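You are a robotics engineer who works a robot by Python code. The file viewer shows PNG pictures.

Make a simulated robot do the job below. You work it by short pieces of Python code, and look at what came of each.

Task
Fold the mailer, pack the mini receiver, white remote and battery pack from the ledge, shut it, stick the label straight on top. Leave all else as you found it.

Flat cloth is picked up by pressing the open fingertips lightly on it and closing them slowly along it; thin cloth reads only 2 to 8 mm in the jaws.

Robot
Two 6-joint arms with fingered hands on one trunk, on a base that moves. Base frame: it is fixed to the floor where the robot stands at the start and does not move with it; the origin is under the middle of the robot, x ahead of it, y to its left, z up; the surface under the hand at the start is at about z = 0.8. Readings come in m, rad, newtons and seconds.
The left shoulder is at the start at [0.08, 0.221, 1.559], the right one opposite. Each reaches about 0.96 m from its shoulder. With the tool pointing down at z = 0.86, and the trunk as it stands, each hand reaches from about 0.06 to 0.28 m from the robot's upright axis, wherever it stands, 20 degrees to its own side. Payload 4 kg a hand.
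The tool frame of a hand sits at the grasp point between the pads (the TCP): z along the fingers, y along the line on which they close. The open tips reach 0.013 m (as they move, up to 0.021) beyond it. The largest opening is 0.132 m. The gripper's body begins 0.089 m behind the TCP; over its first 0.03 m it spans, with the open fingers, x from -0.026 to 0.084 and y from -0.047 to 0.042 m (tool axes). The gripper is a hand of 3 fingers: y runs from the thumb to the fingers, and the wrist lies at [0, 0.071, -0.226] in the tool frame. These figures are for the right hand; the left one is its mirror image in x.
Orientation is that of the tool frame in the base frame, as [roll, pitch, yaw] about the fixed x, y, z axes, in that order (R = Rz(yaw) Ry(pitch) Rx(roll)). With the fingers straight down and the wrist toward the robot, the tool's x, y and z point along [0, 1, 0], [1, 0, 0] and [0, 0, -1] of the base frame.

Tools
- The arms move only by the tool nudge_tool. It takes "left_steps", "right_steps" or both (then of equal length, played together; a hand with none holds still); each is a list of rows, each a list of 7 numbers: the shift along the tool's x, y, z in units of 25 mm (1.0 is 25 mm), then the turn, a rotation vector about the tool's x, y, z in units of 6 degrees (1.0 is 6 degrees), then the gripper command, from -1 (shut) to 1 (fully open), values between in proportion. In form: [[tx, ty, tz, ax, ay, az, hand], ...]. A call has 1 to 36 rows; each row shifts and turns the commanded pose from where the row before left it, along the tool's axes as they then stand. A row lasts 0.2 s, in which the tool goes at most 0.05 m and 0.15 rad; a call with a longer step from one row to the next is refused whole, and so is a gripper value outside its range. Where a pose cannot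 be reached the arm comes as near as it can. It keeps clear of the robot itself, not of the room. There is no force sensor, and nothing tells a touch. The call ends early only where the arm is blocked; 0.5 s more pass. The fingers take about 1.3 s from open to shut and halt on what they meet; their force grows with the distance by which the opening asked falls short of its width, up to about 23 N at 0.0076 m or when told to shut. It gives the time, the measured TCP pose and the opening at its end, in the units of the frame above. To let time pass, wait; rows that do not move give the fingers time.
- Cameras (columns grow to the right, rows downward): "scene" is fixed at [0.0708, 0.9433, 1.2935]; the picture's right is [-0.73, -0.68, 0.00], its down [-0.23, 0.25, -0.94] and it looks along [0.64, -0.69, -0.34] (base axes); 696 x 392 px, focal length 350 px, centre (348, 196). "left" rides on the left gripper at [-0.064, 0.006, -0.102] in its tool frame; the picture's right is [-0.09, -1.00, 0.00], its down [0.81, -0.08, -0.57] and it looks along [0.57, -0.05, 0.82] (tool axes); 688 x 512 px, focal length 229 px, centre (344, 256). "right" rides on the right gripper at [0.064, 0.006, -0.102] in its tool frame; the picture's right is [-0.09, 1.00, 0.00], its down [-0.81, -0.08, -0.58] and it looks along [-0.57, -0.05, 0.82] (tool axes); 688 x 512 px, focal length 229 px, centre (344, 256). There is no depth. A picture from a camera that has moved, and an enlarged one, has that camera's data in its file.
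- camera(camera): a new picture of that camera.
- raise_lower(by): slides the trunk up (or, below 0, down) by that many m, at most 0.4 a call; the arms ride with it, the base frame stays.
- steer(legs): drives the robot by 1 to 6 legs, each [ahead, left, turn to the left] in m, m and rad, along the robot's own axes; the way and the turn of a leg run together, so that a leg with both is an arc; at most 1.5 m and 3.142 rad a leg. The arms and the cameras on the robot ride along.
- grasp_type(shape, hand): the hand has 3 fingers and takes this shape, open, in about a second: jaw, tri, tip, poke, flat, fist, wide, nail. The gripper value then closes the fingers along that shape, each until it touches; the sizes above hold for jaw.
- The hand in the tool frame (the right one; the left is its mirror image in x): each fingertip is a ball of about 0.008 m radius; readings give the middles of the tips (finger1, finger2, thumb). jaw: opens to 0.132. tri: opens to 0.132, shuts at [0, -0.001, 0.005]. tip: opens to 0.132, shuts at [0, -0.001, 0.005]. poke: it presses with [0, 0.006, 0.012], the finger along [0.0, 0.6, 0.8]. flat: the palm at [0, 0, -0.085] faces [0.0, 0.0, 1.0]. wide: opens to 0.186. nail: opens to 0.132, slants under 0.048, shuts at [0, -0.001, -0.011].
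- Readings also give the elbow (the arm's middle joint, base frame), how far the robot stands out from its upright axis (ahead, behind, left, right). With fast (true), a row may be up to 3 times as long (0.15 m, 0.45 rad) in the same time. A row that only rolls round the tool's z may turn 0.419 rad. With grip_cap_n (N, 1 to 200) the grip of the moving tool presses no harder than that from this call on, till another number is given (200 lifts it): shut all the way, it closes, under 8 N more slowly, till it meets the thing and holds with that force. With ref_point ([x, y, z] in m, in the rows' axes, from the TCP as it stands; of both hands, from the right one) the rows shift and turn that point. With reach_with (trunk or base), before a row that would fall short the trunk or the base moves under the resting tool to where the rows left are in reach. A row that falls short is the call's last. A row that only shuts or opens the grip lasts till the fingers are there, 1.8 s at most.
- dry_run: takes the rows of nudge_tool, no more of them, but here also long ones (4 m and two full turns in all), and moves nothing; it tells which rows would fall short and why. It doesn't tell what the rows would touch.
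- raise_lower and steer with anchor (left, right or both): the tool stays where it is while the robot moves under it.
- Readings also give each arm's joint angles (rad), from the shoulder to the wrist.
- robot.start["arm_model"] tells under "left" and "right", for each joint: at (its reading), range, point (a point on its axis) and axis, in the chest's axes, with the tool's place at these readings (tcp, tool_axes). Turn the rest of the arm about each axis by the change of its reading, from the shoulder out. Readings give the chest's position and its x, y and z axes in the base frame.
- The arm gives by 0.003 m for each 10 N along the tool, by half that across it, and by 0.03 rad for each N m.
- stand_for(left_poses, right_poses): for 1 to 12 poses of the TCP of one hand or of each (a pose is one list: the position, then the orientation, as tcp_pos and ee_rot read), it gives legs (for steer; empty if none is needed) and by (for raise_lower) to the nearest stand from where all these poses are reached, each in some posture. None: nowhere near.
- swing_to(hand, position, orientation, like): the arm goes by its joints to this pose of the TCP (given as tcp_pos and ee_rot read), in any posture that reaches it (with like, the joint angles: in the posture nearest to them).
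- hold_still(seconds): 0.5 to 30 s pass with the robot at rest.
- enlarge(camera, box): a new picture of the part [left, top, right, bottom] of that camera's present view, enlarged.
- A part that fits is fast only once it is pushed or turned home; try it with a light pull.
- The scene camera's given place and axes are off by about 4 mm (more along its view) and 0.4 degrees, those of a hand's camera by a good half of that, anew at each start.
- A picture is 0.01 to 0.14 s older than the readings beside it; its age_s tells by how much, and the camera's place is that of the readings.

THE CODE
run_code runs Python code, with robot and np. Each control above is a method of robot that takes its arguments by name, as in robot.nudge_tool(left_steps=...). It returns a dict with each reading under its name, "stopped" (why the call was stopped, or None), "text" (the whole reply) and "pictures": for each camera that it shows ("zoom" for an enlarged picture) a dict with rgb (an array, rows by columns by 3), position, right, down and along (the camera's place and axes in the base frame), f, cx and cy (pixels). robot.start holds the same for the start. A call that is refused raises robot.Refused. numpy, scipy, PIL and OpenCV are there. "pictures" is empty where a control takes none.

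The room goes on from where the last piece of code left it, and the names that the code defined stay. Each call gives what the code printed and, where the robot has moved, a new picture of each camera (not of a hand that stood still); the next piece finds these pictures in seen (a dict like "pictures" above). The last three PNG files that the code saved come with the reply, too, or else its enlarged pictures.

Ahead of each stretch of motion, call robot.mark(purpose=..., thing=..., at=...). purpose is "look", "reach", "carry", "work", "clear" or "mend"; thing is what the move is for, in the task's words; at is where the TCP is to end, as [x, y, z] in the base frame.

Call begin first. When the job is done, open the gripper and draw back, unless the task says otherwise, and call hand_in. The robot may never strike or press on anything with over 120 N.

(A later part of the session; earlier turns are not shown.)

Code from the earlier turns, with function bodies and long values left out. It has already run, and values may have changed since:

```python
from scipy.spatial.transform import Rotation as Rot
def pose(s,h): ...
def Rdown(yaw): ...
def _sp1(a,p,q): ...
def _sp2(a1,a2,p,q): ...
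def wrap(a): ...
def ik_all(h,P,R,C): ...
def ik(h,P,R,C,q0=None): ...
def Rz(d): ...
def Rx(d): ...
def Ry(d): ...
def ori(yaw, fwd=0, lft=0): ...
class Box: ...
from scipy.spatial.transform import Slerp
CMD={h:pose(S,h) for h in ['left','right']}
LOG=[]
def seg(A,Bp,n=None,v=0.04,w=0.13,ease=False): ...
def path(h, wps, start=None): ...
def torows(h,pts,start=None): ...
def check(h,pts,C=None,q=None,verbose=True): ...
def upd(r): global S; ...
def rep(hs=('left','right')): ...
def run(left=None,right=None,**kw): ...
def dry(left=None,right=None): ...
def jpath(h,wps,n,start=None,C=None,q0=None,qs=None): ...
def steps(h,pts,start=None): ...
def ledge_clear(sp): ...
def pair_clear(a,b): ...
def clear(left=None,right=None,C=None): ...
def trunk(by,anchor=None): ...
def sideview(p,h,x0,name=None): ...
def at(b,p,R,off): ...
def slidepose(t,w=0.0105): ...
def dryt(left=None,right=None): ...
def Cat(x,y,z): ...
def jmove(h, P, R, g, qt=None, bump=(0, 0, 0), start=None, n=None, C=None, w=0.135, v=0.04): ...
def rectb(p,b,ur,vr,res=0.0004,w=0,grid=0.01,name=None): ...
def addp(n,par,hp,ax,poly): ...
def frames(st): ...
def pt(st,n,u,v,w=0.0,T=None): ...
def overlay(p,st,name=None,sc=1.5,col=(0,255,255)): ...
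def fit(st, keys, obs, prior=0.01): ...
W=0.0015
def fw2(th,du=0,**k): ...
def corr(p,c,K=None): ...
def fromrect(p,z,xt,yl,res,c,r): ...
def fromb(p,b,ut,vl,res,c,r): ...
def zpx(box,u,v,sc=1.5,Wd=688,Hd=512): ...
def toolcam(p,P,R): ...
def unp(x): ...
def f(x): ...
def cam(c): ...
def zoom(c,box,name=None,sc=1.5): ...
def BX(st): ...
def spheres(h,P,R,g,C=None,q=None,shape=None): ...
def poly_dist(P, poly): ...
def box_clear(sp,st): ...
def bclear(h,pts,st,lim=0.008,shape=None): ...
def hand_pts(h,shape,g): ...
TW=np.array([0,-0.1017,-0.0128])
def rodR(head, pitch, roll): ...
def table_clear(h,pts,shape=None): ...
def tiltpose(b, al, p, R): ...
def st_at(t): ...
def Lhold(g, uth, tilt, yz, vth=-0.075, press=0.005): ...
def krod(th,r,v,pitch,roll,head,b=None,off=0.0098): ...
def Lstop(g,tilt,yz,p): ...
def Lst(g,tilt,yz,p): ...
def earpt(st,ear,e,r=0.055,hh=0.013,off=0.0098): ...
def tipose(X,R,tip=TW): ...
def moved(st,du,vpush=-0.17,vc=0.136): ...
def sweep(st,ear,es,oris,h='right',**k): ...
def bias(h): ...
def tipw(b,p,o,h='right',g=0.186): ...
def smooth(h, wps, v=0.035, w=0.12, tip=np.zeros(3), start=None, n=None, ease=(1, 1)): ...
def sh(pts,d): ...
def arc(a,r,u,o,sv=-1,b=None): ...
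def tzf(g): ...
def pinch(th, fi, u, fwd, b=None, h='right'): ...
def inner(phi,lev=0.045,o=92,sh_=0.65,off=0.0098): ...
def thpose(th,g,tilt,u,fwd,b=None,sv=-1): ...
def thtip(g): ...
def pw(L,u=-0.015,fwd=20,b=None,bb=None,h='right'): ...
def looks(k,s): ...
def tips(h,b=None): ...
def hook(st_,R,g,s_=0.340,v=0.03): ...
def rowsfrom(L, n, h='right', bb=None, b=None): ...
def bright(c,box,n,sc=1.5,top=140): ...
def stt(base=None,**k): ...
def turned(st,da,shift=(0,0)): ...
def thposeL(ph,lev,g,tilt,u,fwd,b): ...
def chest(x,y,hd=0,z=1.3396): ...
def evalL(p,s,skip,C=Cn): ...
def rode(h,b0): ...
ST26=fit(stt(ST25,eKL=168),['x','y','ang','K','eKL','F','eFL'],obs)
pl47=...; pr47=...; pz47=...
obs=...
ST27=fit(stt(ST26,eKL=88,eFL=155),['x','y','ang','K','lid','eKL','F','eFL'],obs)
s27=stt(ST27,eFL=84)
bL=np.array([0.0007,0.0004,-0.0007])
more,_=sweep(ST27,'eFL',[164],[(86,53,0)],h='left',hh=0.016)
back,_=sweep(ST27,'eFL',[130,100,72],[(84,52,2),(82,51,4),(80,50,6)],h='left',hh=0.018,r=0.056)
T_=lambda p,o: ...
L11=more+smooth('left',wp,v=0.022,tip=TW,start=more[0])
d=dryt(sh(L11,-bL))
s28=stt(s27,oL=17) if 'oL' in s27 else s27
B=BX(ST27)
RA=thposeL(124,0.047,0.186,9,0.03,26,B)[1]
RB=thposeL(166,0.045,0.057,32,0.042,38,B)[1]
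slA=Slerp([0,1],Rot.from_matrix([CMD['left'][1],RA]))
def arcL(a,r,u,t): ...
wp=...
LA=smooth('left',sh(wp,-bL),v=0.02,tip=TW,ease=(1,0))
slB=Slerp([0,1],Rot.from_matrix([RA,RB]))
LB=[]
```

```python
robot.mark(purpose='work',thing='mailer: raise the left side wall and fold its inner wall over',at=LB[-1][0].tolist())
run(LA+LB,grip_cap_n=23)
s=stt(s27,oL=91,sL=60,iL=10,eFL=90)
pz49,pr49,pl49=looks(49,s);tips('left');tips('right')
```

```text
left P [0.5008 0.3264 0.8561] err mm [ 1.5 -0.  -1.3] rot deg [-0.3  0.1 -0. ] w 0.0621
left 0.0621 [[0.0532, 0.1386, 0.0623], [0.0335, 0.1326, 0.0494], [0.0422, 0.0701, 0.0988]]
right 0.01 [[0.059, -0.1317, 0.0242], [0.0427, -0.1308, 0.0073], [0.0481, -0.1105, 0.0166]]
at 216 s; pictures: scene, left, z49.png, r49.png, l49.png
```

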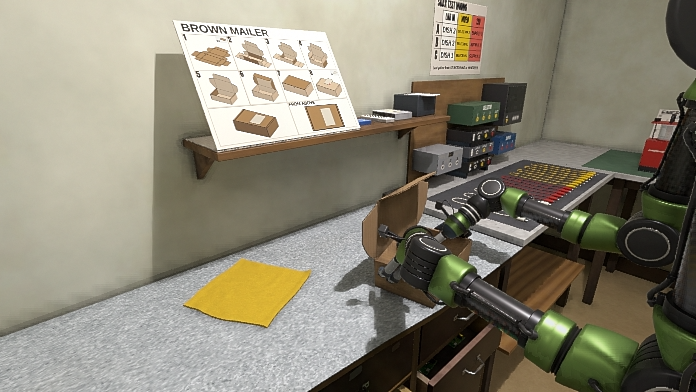

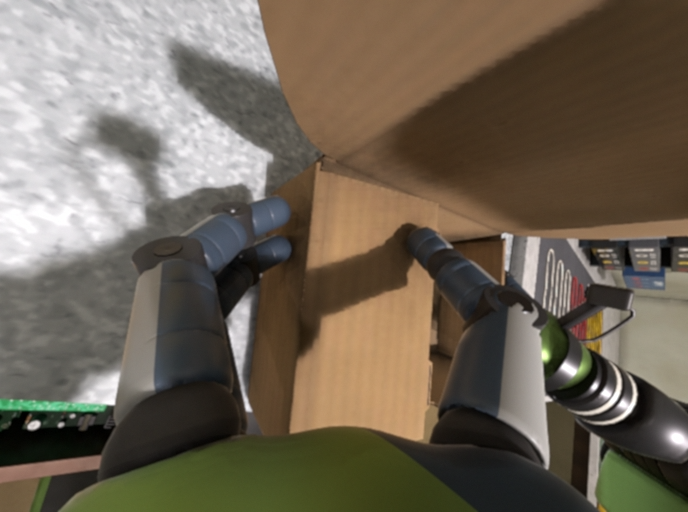

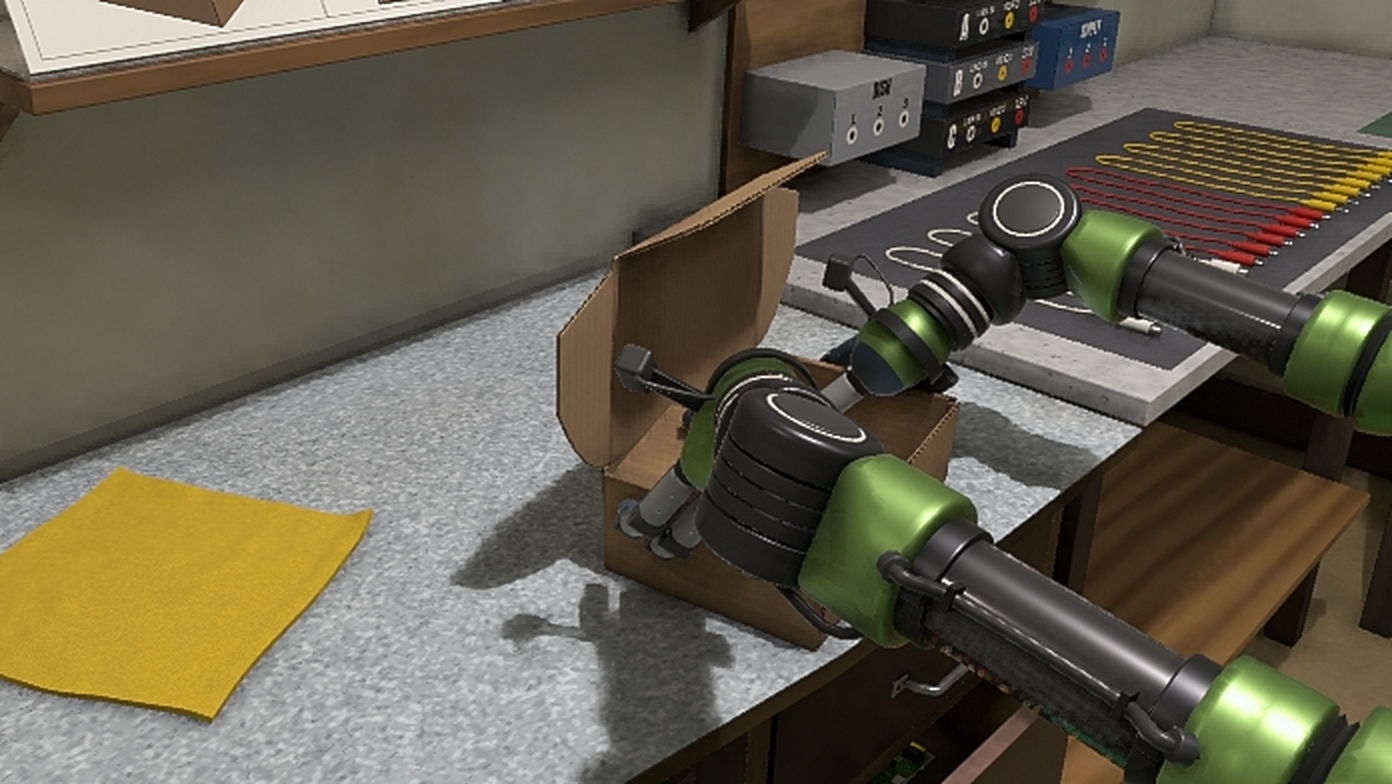

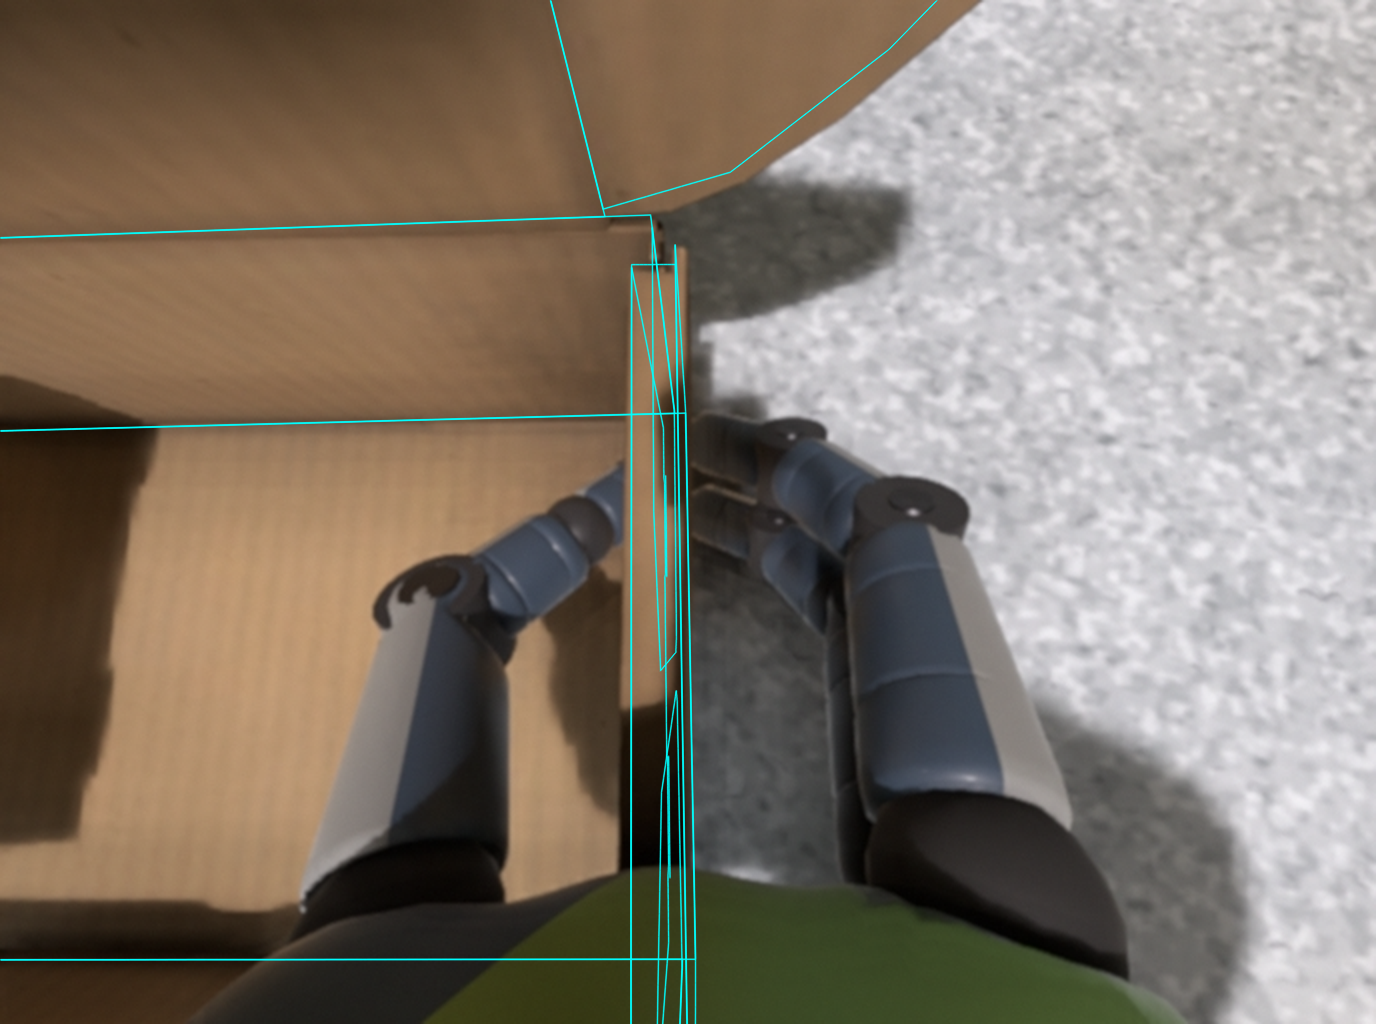

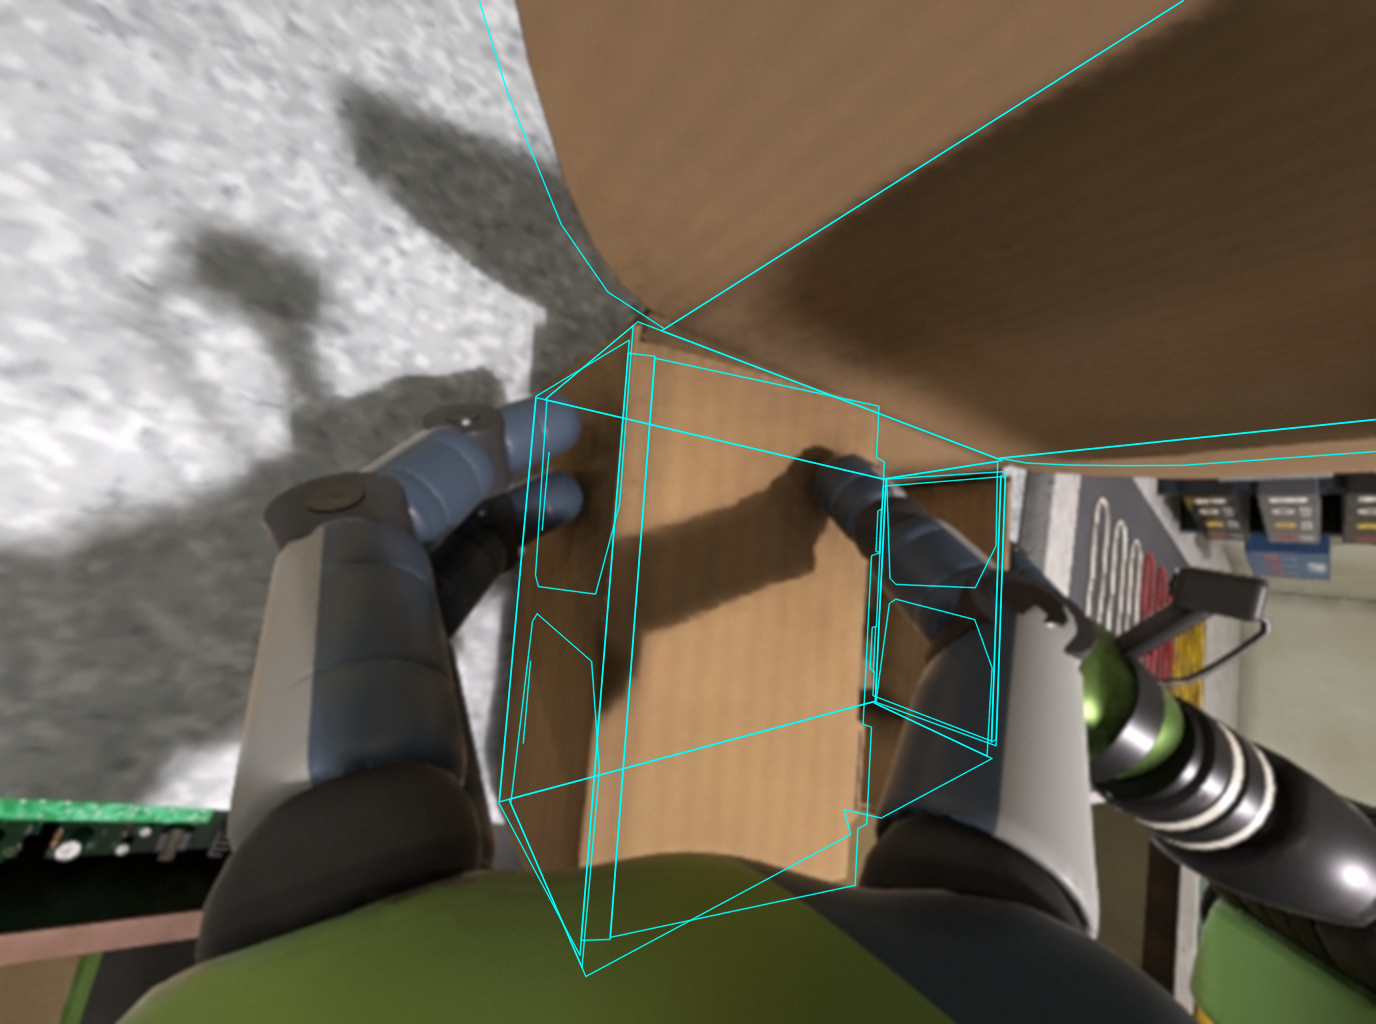

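```python
obs=[(pl49,2,'oL',(0.077,0.196,-W),(634,324)),(pl49,2,'iL',(0.071,0.274,-W),(877,407)),(pl49,2,'oL',((0.077,0.123,-W),(-0.077,0.123,-W)),(503,750)),(pl49,2,'oL',((0.077,0.196,-W),(-0.077,0.196,-W)),(581,860)),
(pl49,2,'iL',((0.071,0.274,-W),(-0.071,0.274,-W)),(850,875)),(pl49,2,'iL',((0.073,0.204,-W),(0.071,0.274,-W)),(700,356)),(pl49,2,'oL',((0.077,0.123,-W),(0.077,0.196,-W)),(570,372)),
(pz49,2,'oL',(0.077,0.123,-W),(606,568)),(pz49,2,'oL',(-0.077,0.123,-W),(816,648)),(pz49,2,'oL',(0.077,0.196,-W),(605,470)),(pz49,2,'lid',(0.298,0.109,W),(615,258)),(pz49,2,'lid',(0.298,-0.109,W),(765,188)),
(pz49,2,'F',(-0.1495,-0.1195,0),(956,402)),(pr49,2,'oR',(0.077,-0.196,-W),(688,247)),(pr49,2,'base',((0.0755,0.1,W),(0.0755,-0.1,W)),(300,428))]
ST28=fit(s,['x','y','ang','F','K','lid','oL','sL','oR'],obs)
overlay(pl49,ST28,'o1.png',2);za=bright('left',[280,130,380,205],'za.png',1.5,top=200);zb=bright('left',[410,200,540,430],'zb.png',1.5,top=160)
```

```text
{'x': 0.4775, 'y': 0.213, 'ang': 6.6, 'F': 88.8, 'K': 72.4, 'lid': 22.7, 'oL': 89.9, 'sL': 64.3, 'oR': 92.9} res mm [0.9 0.9 0.5 0.3 0.8 0.4 0.2 1.5 1.2 2.9 4.4 4.3 1.8 2.  1.8]
at 216 s; pictures: o1.png, za.png, zb.png
```

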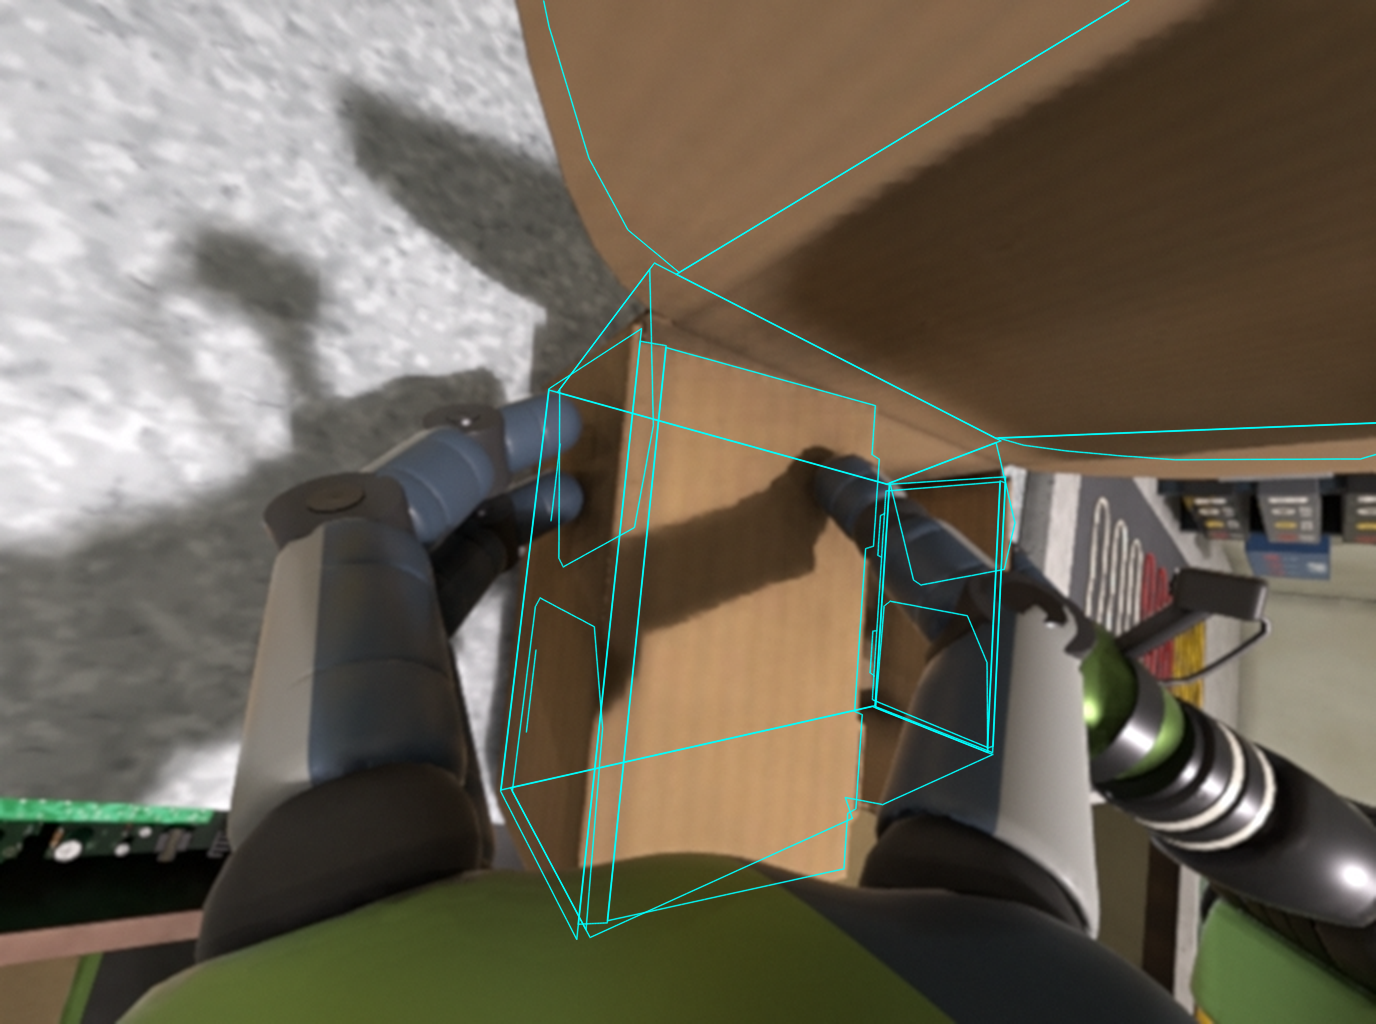

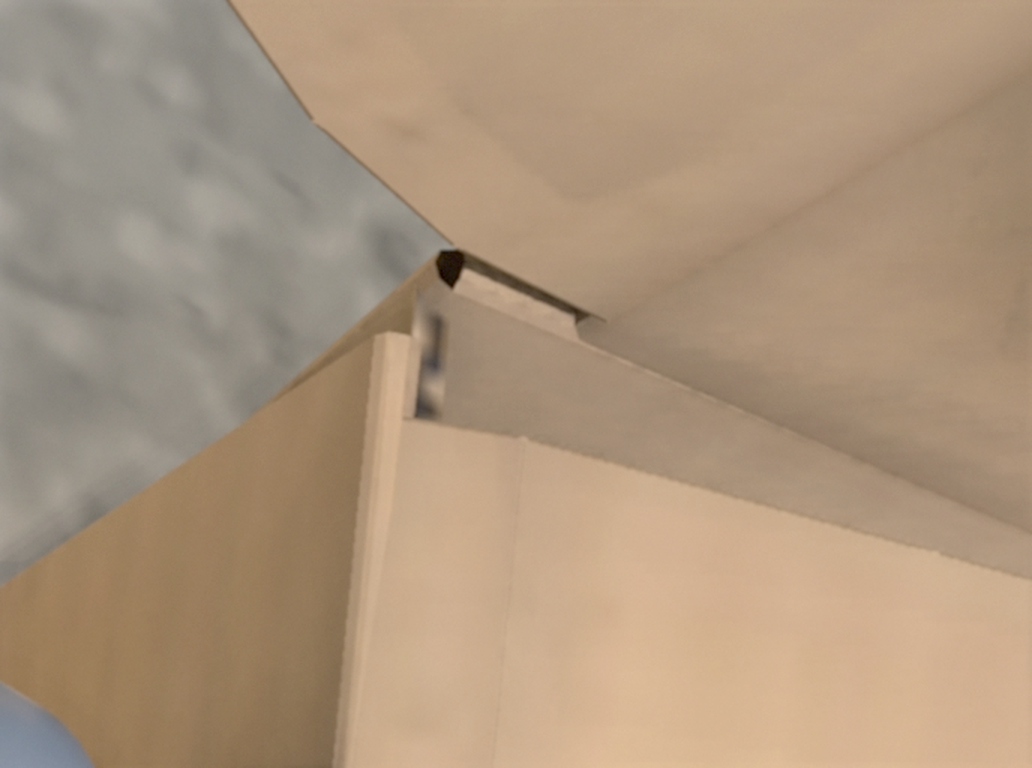

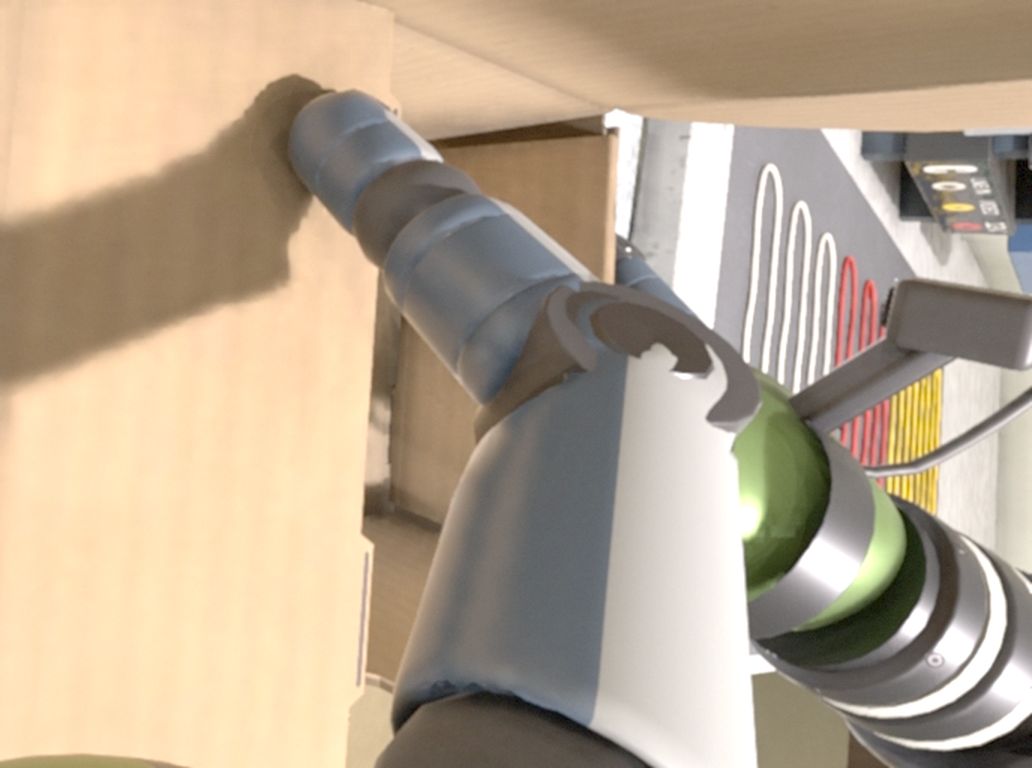

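```python
obs2=[o for o in obs if not (o[2]=='lid')]+[(pl49,2,'K',(0.1495,0.1195,0),(646,312)),(pl49,2,'lid',((0.16,0.112,W),(0.29,0.112,W)),(1170,0)),(pl49,2,'oL',((0.077,0.196,-W),(-0.077,0.196,-W)),(608,560))]
ST28=fit(stt(s,F=85),['x','y','ang','K','lid','oL','sL'],obs2);B=BX(ST28);tips('left')
bL=np.array([0.0015,0.0,-0.0013])
def th_(ph,lev): v_,w_=inner(ph,lev,o=90.5);return (-v_,w_)
L=[(0.0725,0.0975,0.1355,0.056,38,0.042),(*th_(182,0.048),0.1345,0.052,40,0.044),(*th_(200,0.048),0.1338,0.048,42,0.045),(*th_(222,0.048),0.1332,0.040,44,0.046),(*th_(238,0.048),0.1330,0.034,45,0.046),(*th_(251,0.048),0.1328,0.031,45,0.046)]
print(np.round(L,4))
L12=rowsfrom(L,15,h='left',bb=bL);print([round(p[2],4) for p in L12]);check('left',L12)
print(B.inv(CMD['left'][0]).round(4),B.inv(L12[0][0]).round(4),[round(np.degrees(Rot.from_matrix(a[1].T@b[1]).magnitude()),1) for a,b in zip([CMD['left']]+L12,L12)])
L13=[pw([((0.0985,0.0305),(0.1325,0.031),45,0.046)],h='left',bb=bL)[0],pw([((0.1075,0.0325),(0.1325,0.0325),45,0.046)],h='left',bb=bL)[0]]
L13+=[(L13[-1][0]+[0,0,0.001],L13[-1][1],0.0)]
print([round(p[2],4) for p in L13])
s=stt(ST28,oL=90,sL=80,iL=100);bclear('left',sh(L13[1:2],bL),s,lim=0.02);clear(L12+L13);print(dryt(L12+L13))
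```

```text
{'x': 0.4783, 'y': 0.2146, 'ang': 7.4, 'K': 85.0, 'lid': 3.1, 'oL': 91.1, 'sL': 63.2} res mm [1.1 1.3 1.  0.5 0.3 0.1 1.1 0.8 1.1 3.6 2.4 1.5 2.7 0.1 0.  0.8]
left 0.0621 [[0.0495, 0.1403, 0.0623], [0.03, 0.134, 0.0494], [0.0396, 0.0716, 0.0988]]
[[ 0.0725  0.0975  0.1355  0.056  38.      0.042 ]
 [ 0.068   0.0831  0.1345  0.052  40.      0.044 ]
 [ 0.0673  0.0665  0.1338  0.048  42.      0.045 ]
 [ 0.0732  0.0472  0.1332  0.04   44.      0.046 ]
 [ 0.0816  0.036   0.133   0.034  45.      0.046 ]
 [ 0.0905  0.0293  0.1328  0.031  45.      0.046 ]]
[np.float64(0.057), np.float64(0.057), np.float64(0.057), np.float64(0.057), np.float64(0.0535), np.float64(0.0535), np.float64(0.0535), np.float64(0.0488), np.float64(0.0488), np.float64(0.0437), np.float64(0.0437), np.float64(0.0375), np.float64(0.0338), np.float64(0.0298), np.float64(0.0254)]
left rows 15 min margin 0.66 at 5 max dq 0.08 q end [-0.37 -0.15  0.    1.86  0.41 -0.82  1.62]
[0.0353 0.1082 0.0804] [0.0385 0.1048 0.078 ] [np.float64(1.7), np.float64(2.9), np.float64(2.8), np.float64(2.9), np.float64(3.1), np.float64(3.0), np.float64(2.7), np.float64(2.4), np.float64(2.2), np.float64(2.0), np.float64(1.8), np.float64(1.6), np.float64(1.7), np.float64(2.0), np.float64(2.2)]
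[np.float64(0.017), np.float64(0.008), 0.0]
left near: {'base': '17mm row0 sph16', 'K': '19mm row0 sph7', 'eFL': '20mm row0 sph3', 'eKL': '3mm row0 sph25', 'oL': '-0mm row0 sph16', 'sL': '16mm row0 sph3', 'iL': '-1mm row0 sph25'}
clear ledgeL,ledgeR,pair,zL,zR [0.274 0.258 0.12  0.792 0.765] at [ 2  0 10 15  0]
every row is in reach
at 216 s; pictures: scene
```

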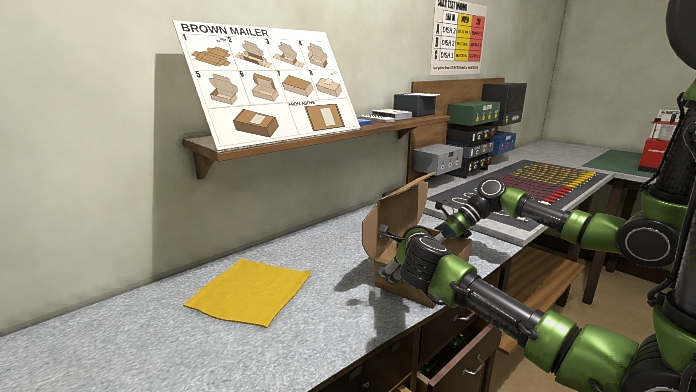

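```python
robot.mark(purpose='work',thing='mailer: fold the left inner wall down and press it out against the ears',at=L13[-1][0].tolist())
r=run(L12+L13+L13[-1:],grip_cap_n=23);print(r['text'][:300])
pz50,pr50,pl50=looks(50,s);tips('left');tips('right')
```

```text
left P [0.505  0.3408 0.814 ] err mm [ 1.3  1.7 -1. ] rot deg [ 0.1 -0.  -0. ] w 0.0146
clock: 220.4
left_tcp_pos: [0.505, 0.3408, 0.814]
left_ee_rot: [3.14, 0.786, -3.013]
left_gripper_width: 0.0146
left_shape: wide
left_fingertips: [[-0.0119, 0.0095, 0.0034], [0.0121, 0.0089, 0.0032], [0.0004, -0.011, 0.001]]
left_joint angles: [-0.33, -0.18, 0.0, 1.888, 0.48, -0.812, 1.562]
left_elb
left 0.0146 [[0.0536, 0.1312, 0.043], [0.0365, 0.1306, 0.0262], [0.0432, 0.1107, 0.036]]
right 0.01 [[0.058, -0.1298, 0.0249], [0.0417, -0.1291, 0.008], [0.0469, -0.1088, 0.0173]]
at 220 s; pictures: scene, left, z50.png, r50.png, l50.png
```

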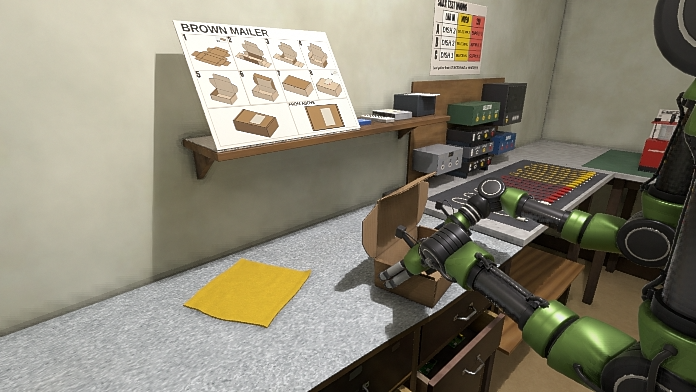

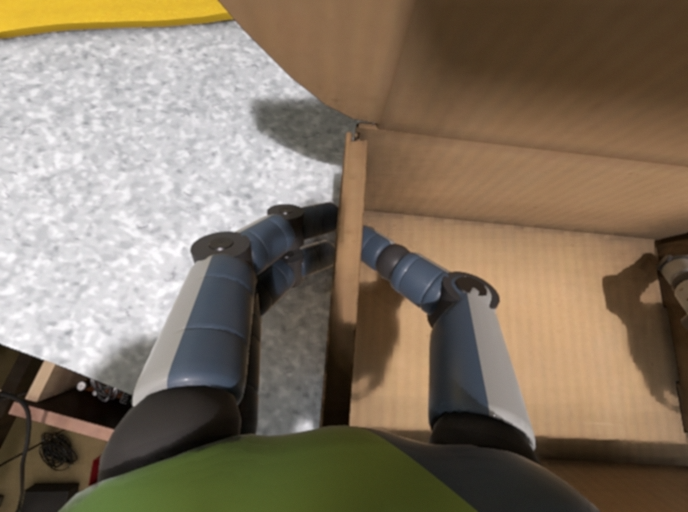

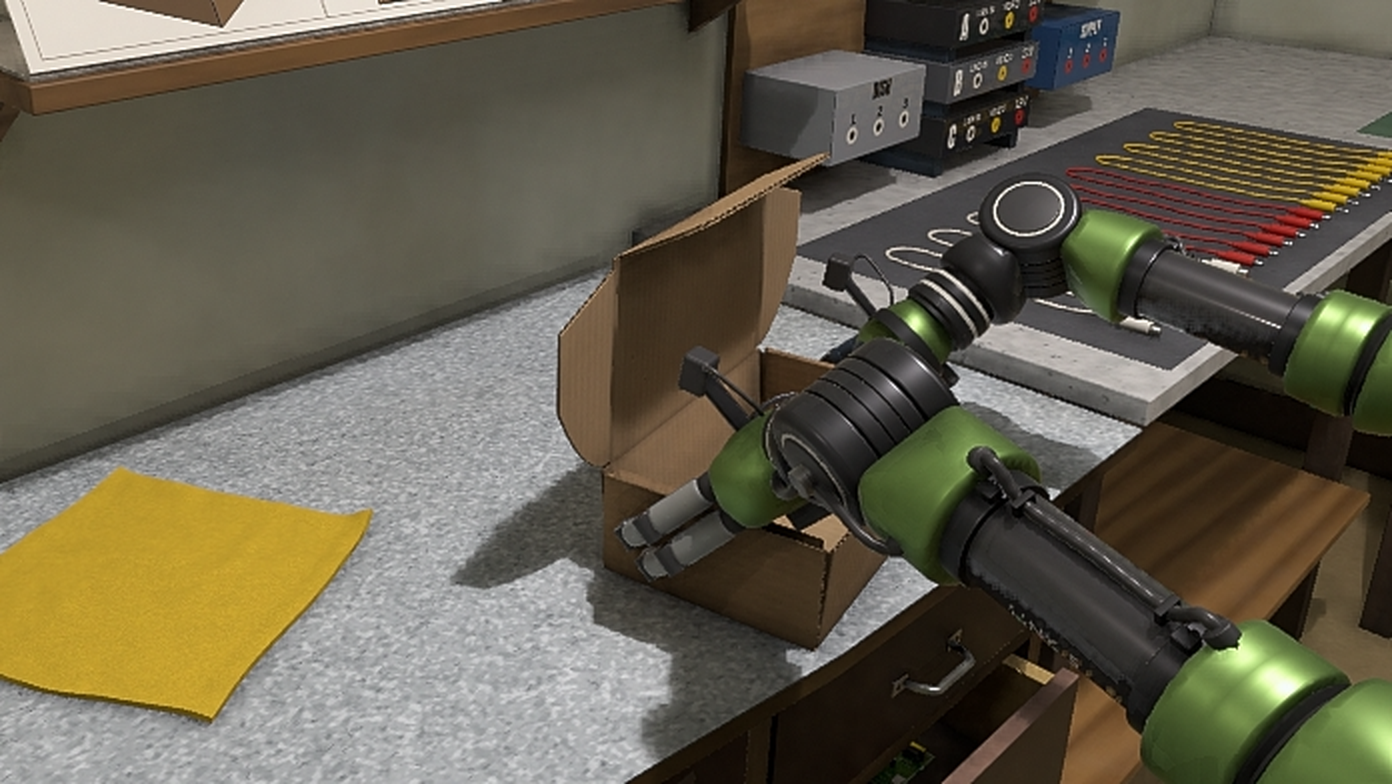

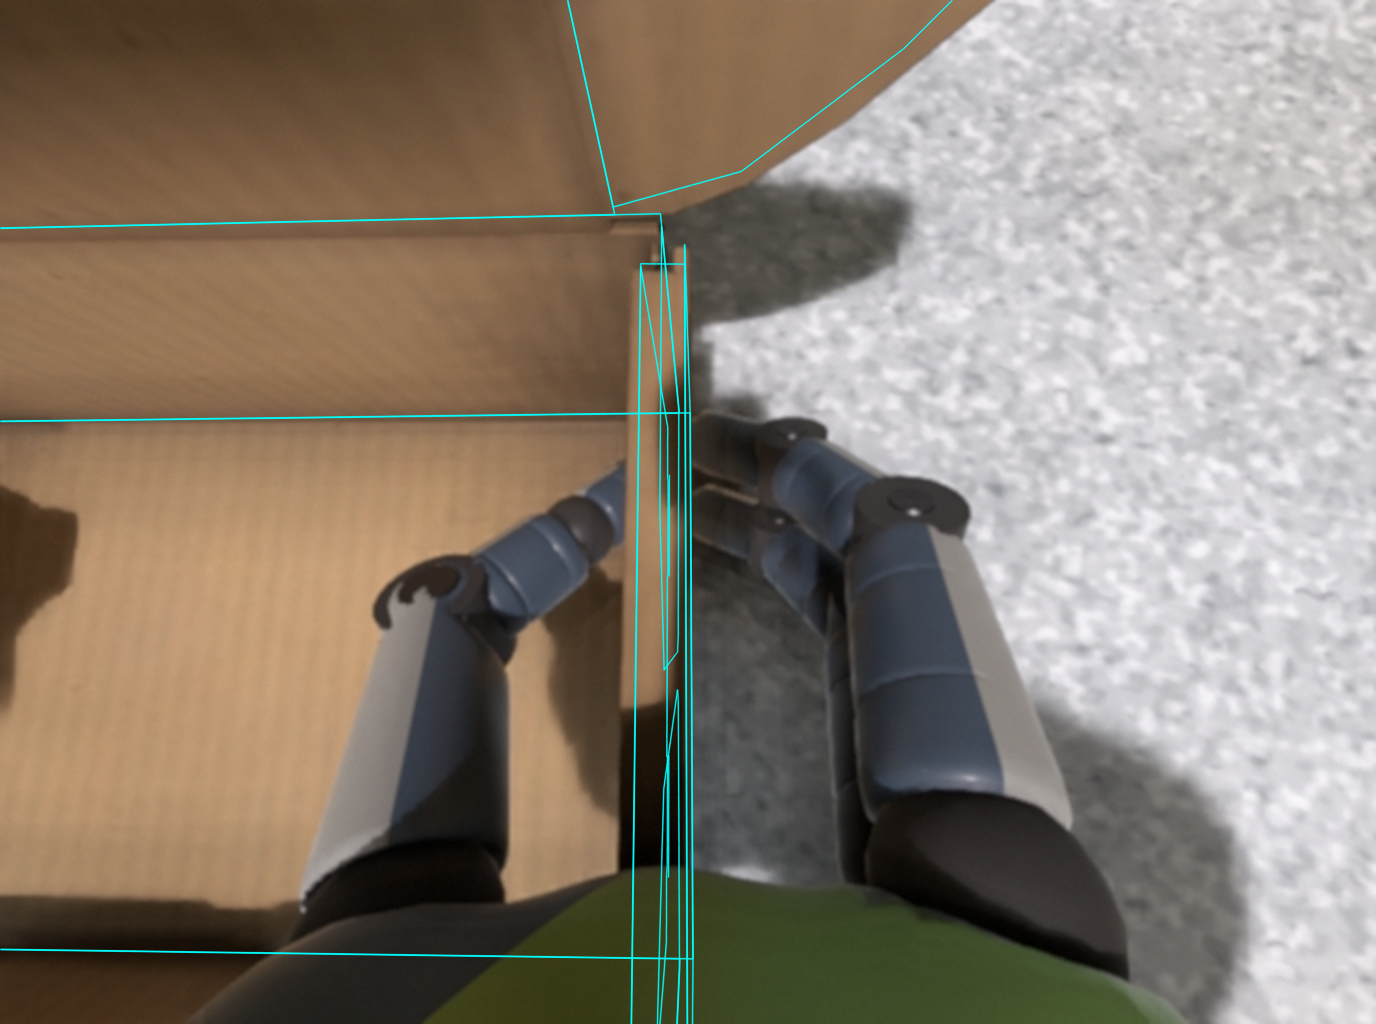

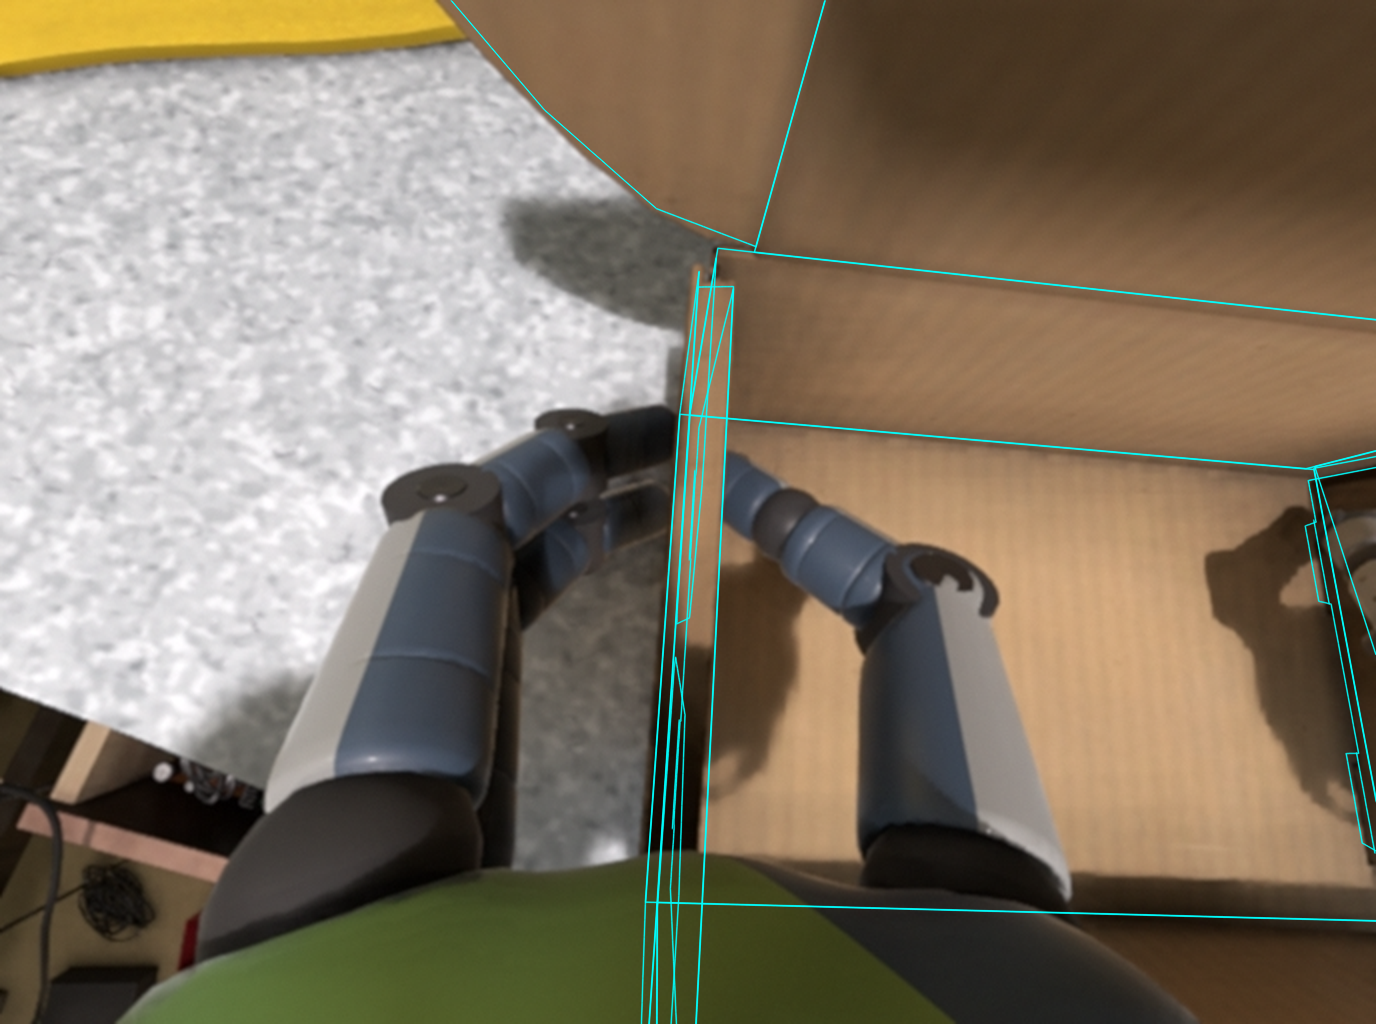

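```python
print(r['text'])
print([ (i,l) for i,t in enumerate(LOG) for l in t.split('\n') if 'click' in l.lower() or 'sound' in l.lower() or 'heard' in l.lower()])
za=bright('left',[320,100,400,160],'za.png',1.5,top=200);zb=bright('left',[590,225,688,450],'zb.png',1.5,top=130);zc=bright('scene',[380,250,440,312],'zc.png',1.5,top=200)
```

```text
clock: 220.4
left_tcp_pos: [0.505, 0.3408, 0.814]
left_ee_rot: [3.14, 0.786, -3.013]
left_gripper_width: 0.0146
left_shape: wide
left_fingertips: [[-0.0119, 0.0095, 0.0034], [0.0121, 0.0089, 0.0032], [0.0004, -0.011, 0.001]]
left_joint angles: [-0.33, -0.18, 0.0, 1.888, 0.48, -0.812, 1.562]
left_elbow: [0.0138, 0.5005, 0.9631]
right_tcp_pos: [0.5397, 0.101, 0.7962]
right_ee_rot: [3.083, -0.759, 0.233]
right_gripper_width: 0.01
right_shape: wide
right_fingertips: [[0.0118, 0.0102, 0.0039], [-0.0116, 0.0078, 0.0049], [0.0001, -0.0118, 0.002]]
right_joint angles: [0.112, -0.054, 0.0, 1.733, 0.881, -1.314, 0.895]
right_elbow: [0.0572, 0.0489, 0.9634]
left joints allow a turn about the tool's z of: [5.236, -0.524]
trunk travel left (down, up): [-0.592, 0.248]
robot x, y, heading: [-0.0435, 0.2699, 0.001]
stands out: [0.606, 0.29, 0.312, 0.325]
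chest position: [-0.0408, 0.27, 1.3384]
chest axes: [[1.0, 0.0025, 0.0005], [-0.0025, 1.0, -0.0005], [-0.0005, 0.0004, 1.0]]
[]
at 220 s; pictures: za.png, zb.png, zc.png
```

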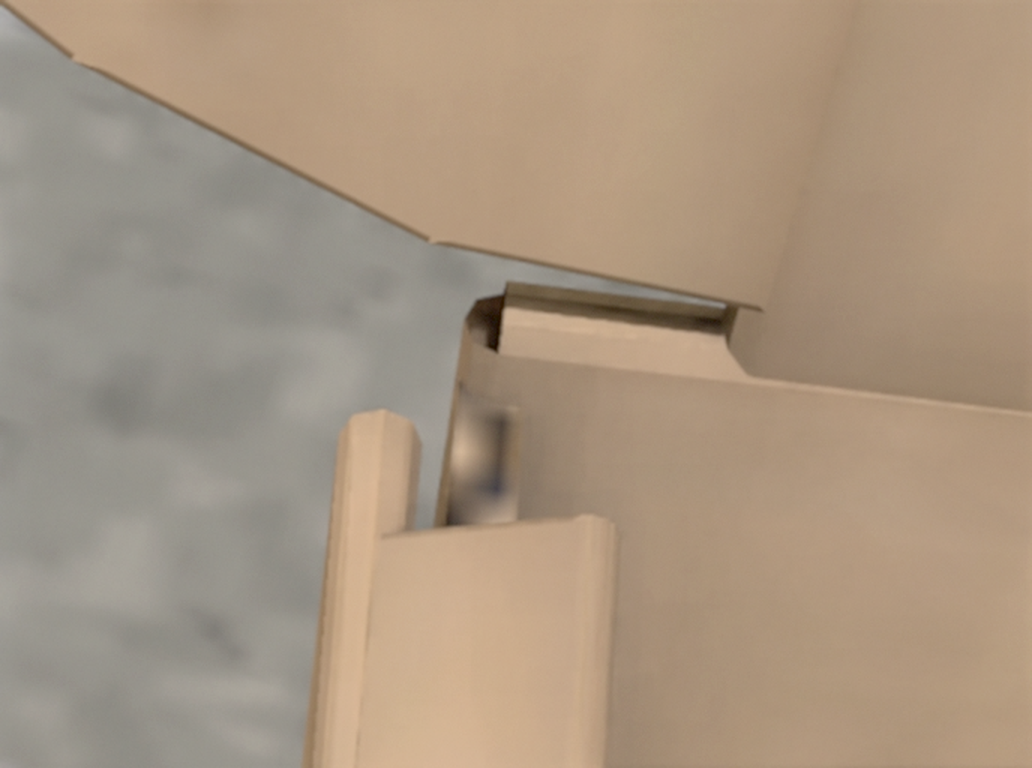

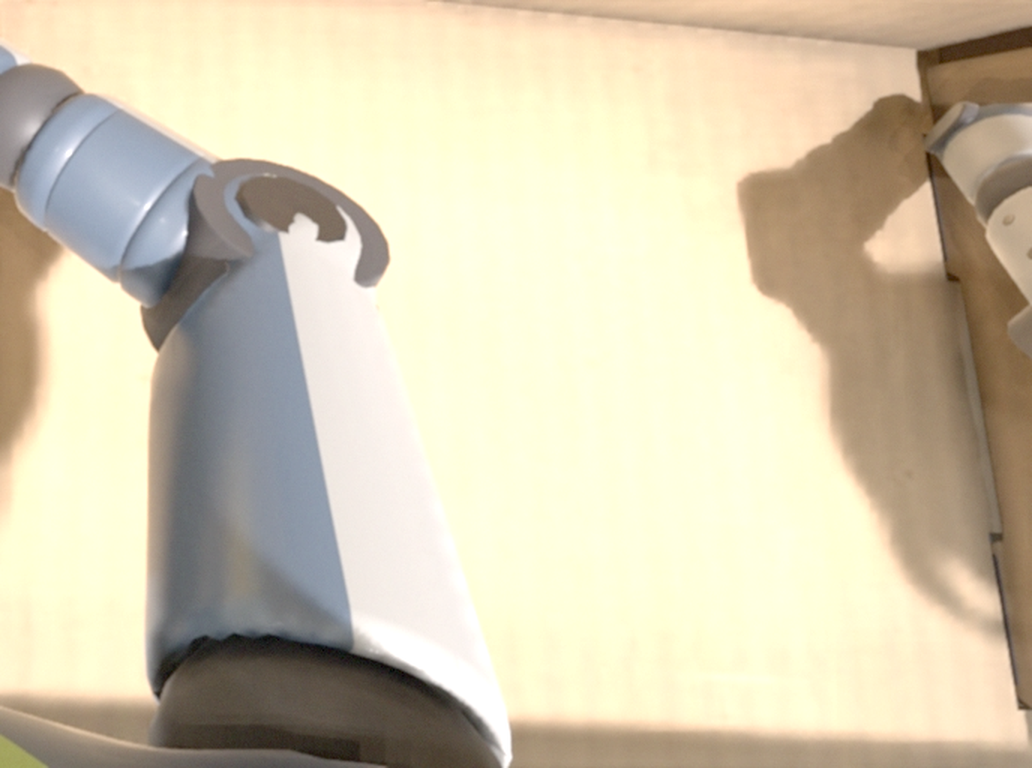

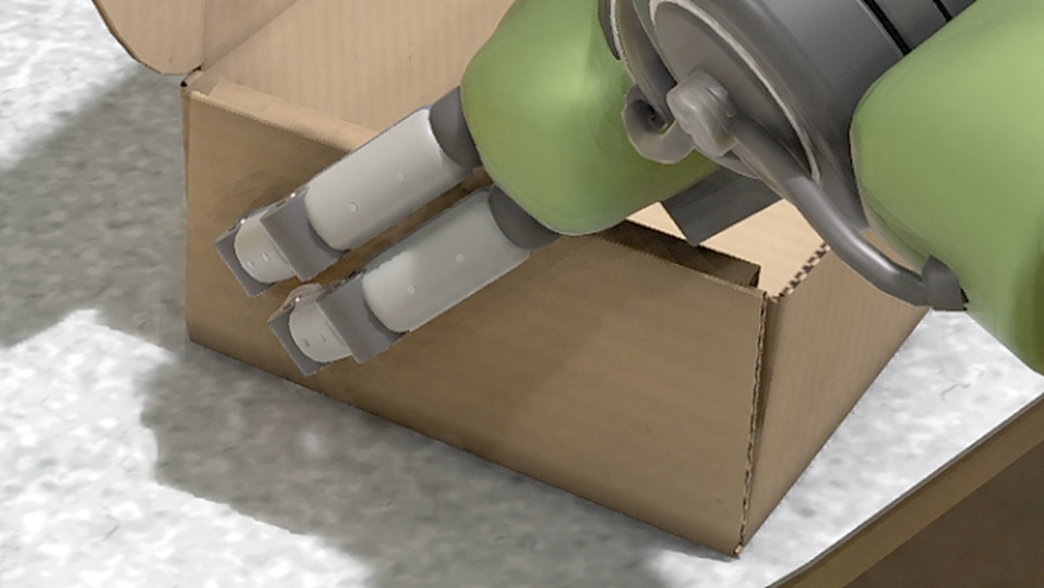

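```python
PL,RL=CMD['left'];vb=Rz(ST28['ang'])@np.array([0,1,0.])
Pe=PL-0.0008*vb;Pe[2]=0.7835
L14=seg((PL,RL,0.0),(Pe,RL,0.0),n=7);check('left',L14)
robot.mark(purpose='work',thing='mailer: press top of left wall down, tabs into slots',at=Pe.tolist())
r=run(L14,grip_cap_n=12);print(r['text'][:120]);tips('left')
za=bright('left',[300,80,400,155],'za.png',1.5,top=200);zc=bright('scene',[380,250,440,312],'zc.png',1.5,top=200)
```

```text
left rows 7 min margin 0.70 at 0 max dq 0.02 q end [-0.33 -0.17  0.    1.79  0.53 -0.74  1.5 ]
left P [0.5047 0.3387 0.7973] err mm [ 0.9  0.4 13.8] rot deg [-0.3  0.3  0.1] w 0.013
clock: 222.3
left_tcp_pos: [0.5047, 0.3387, 0.7973]
left_ee_rot: [-3.136, 0.779, -3.006]
left_gripper_width: 0.013
left_
left 0.013 [[0.0533, 0.1307, 0.0256], [0.0366, 0.13, 0.0085], [0.0442, 0.1084, 0.0194]]
at 222 s; pictures: scene, left, za.png, zc.png
```

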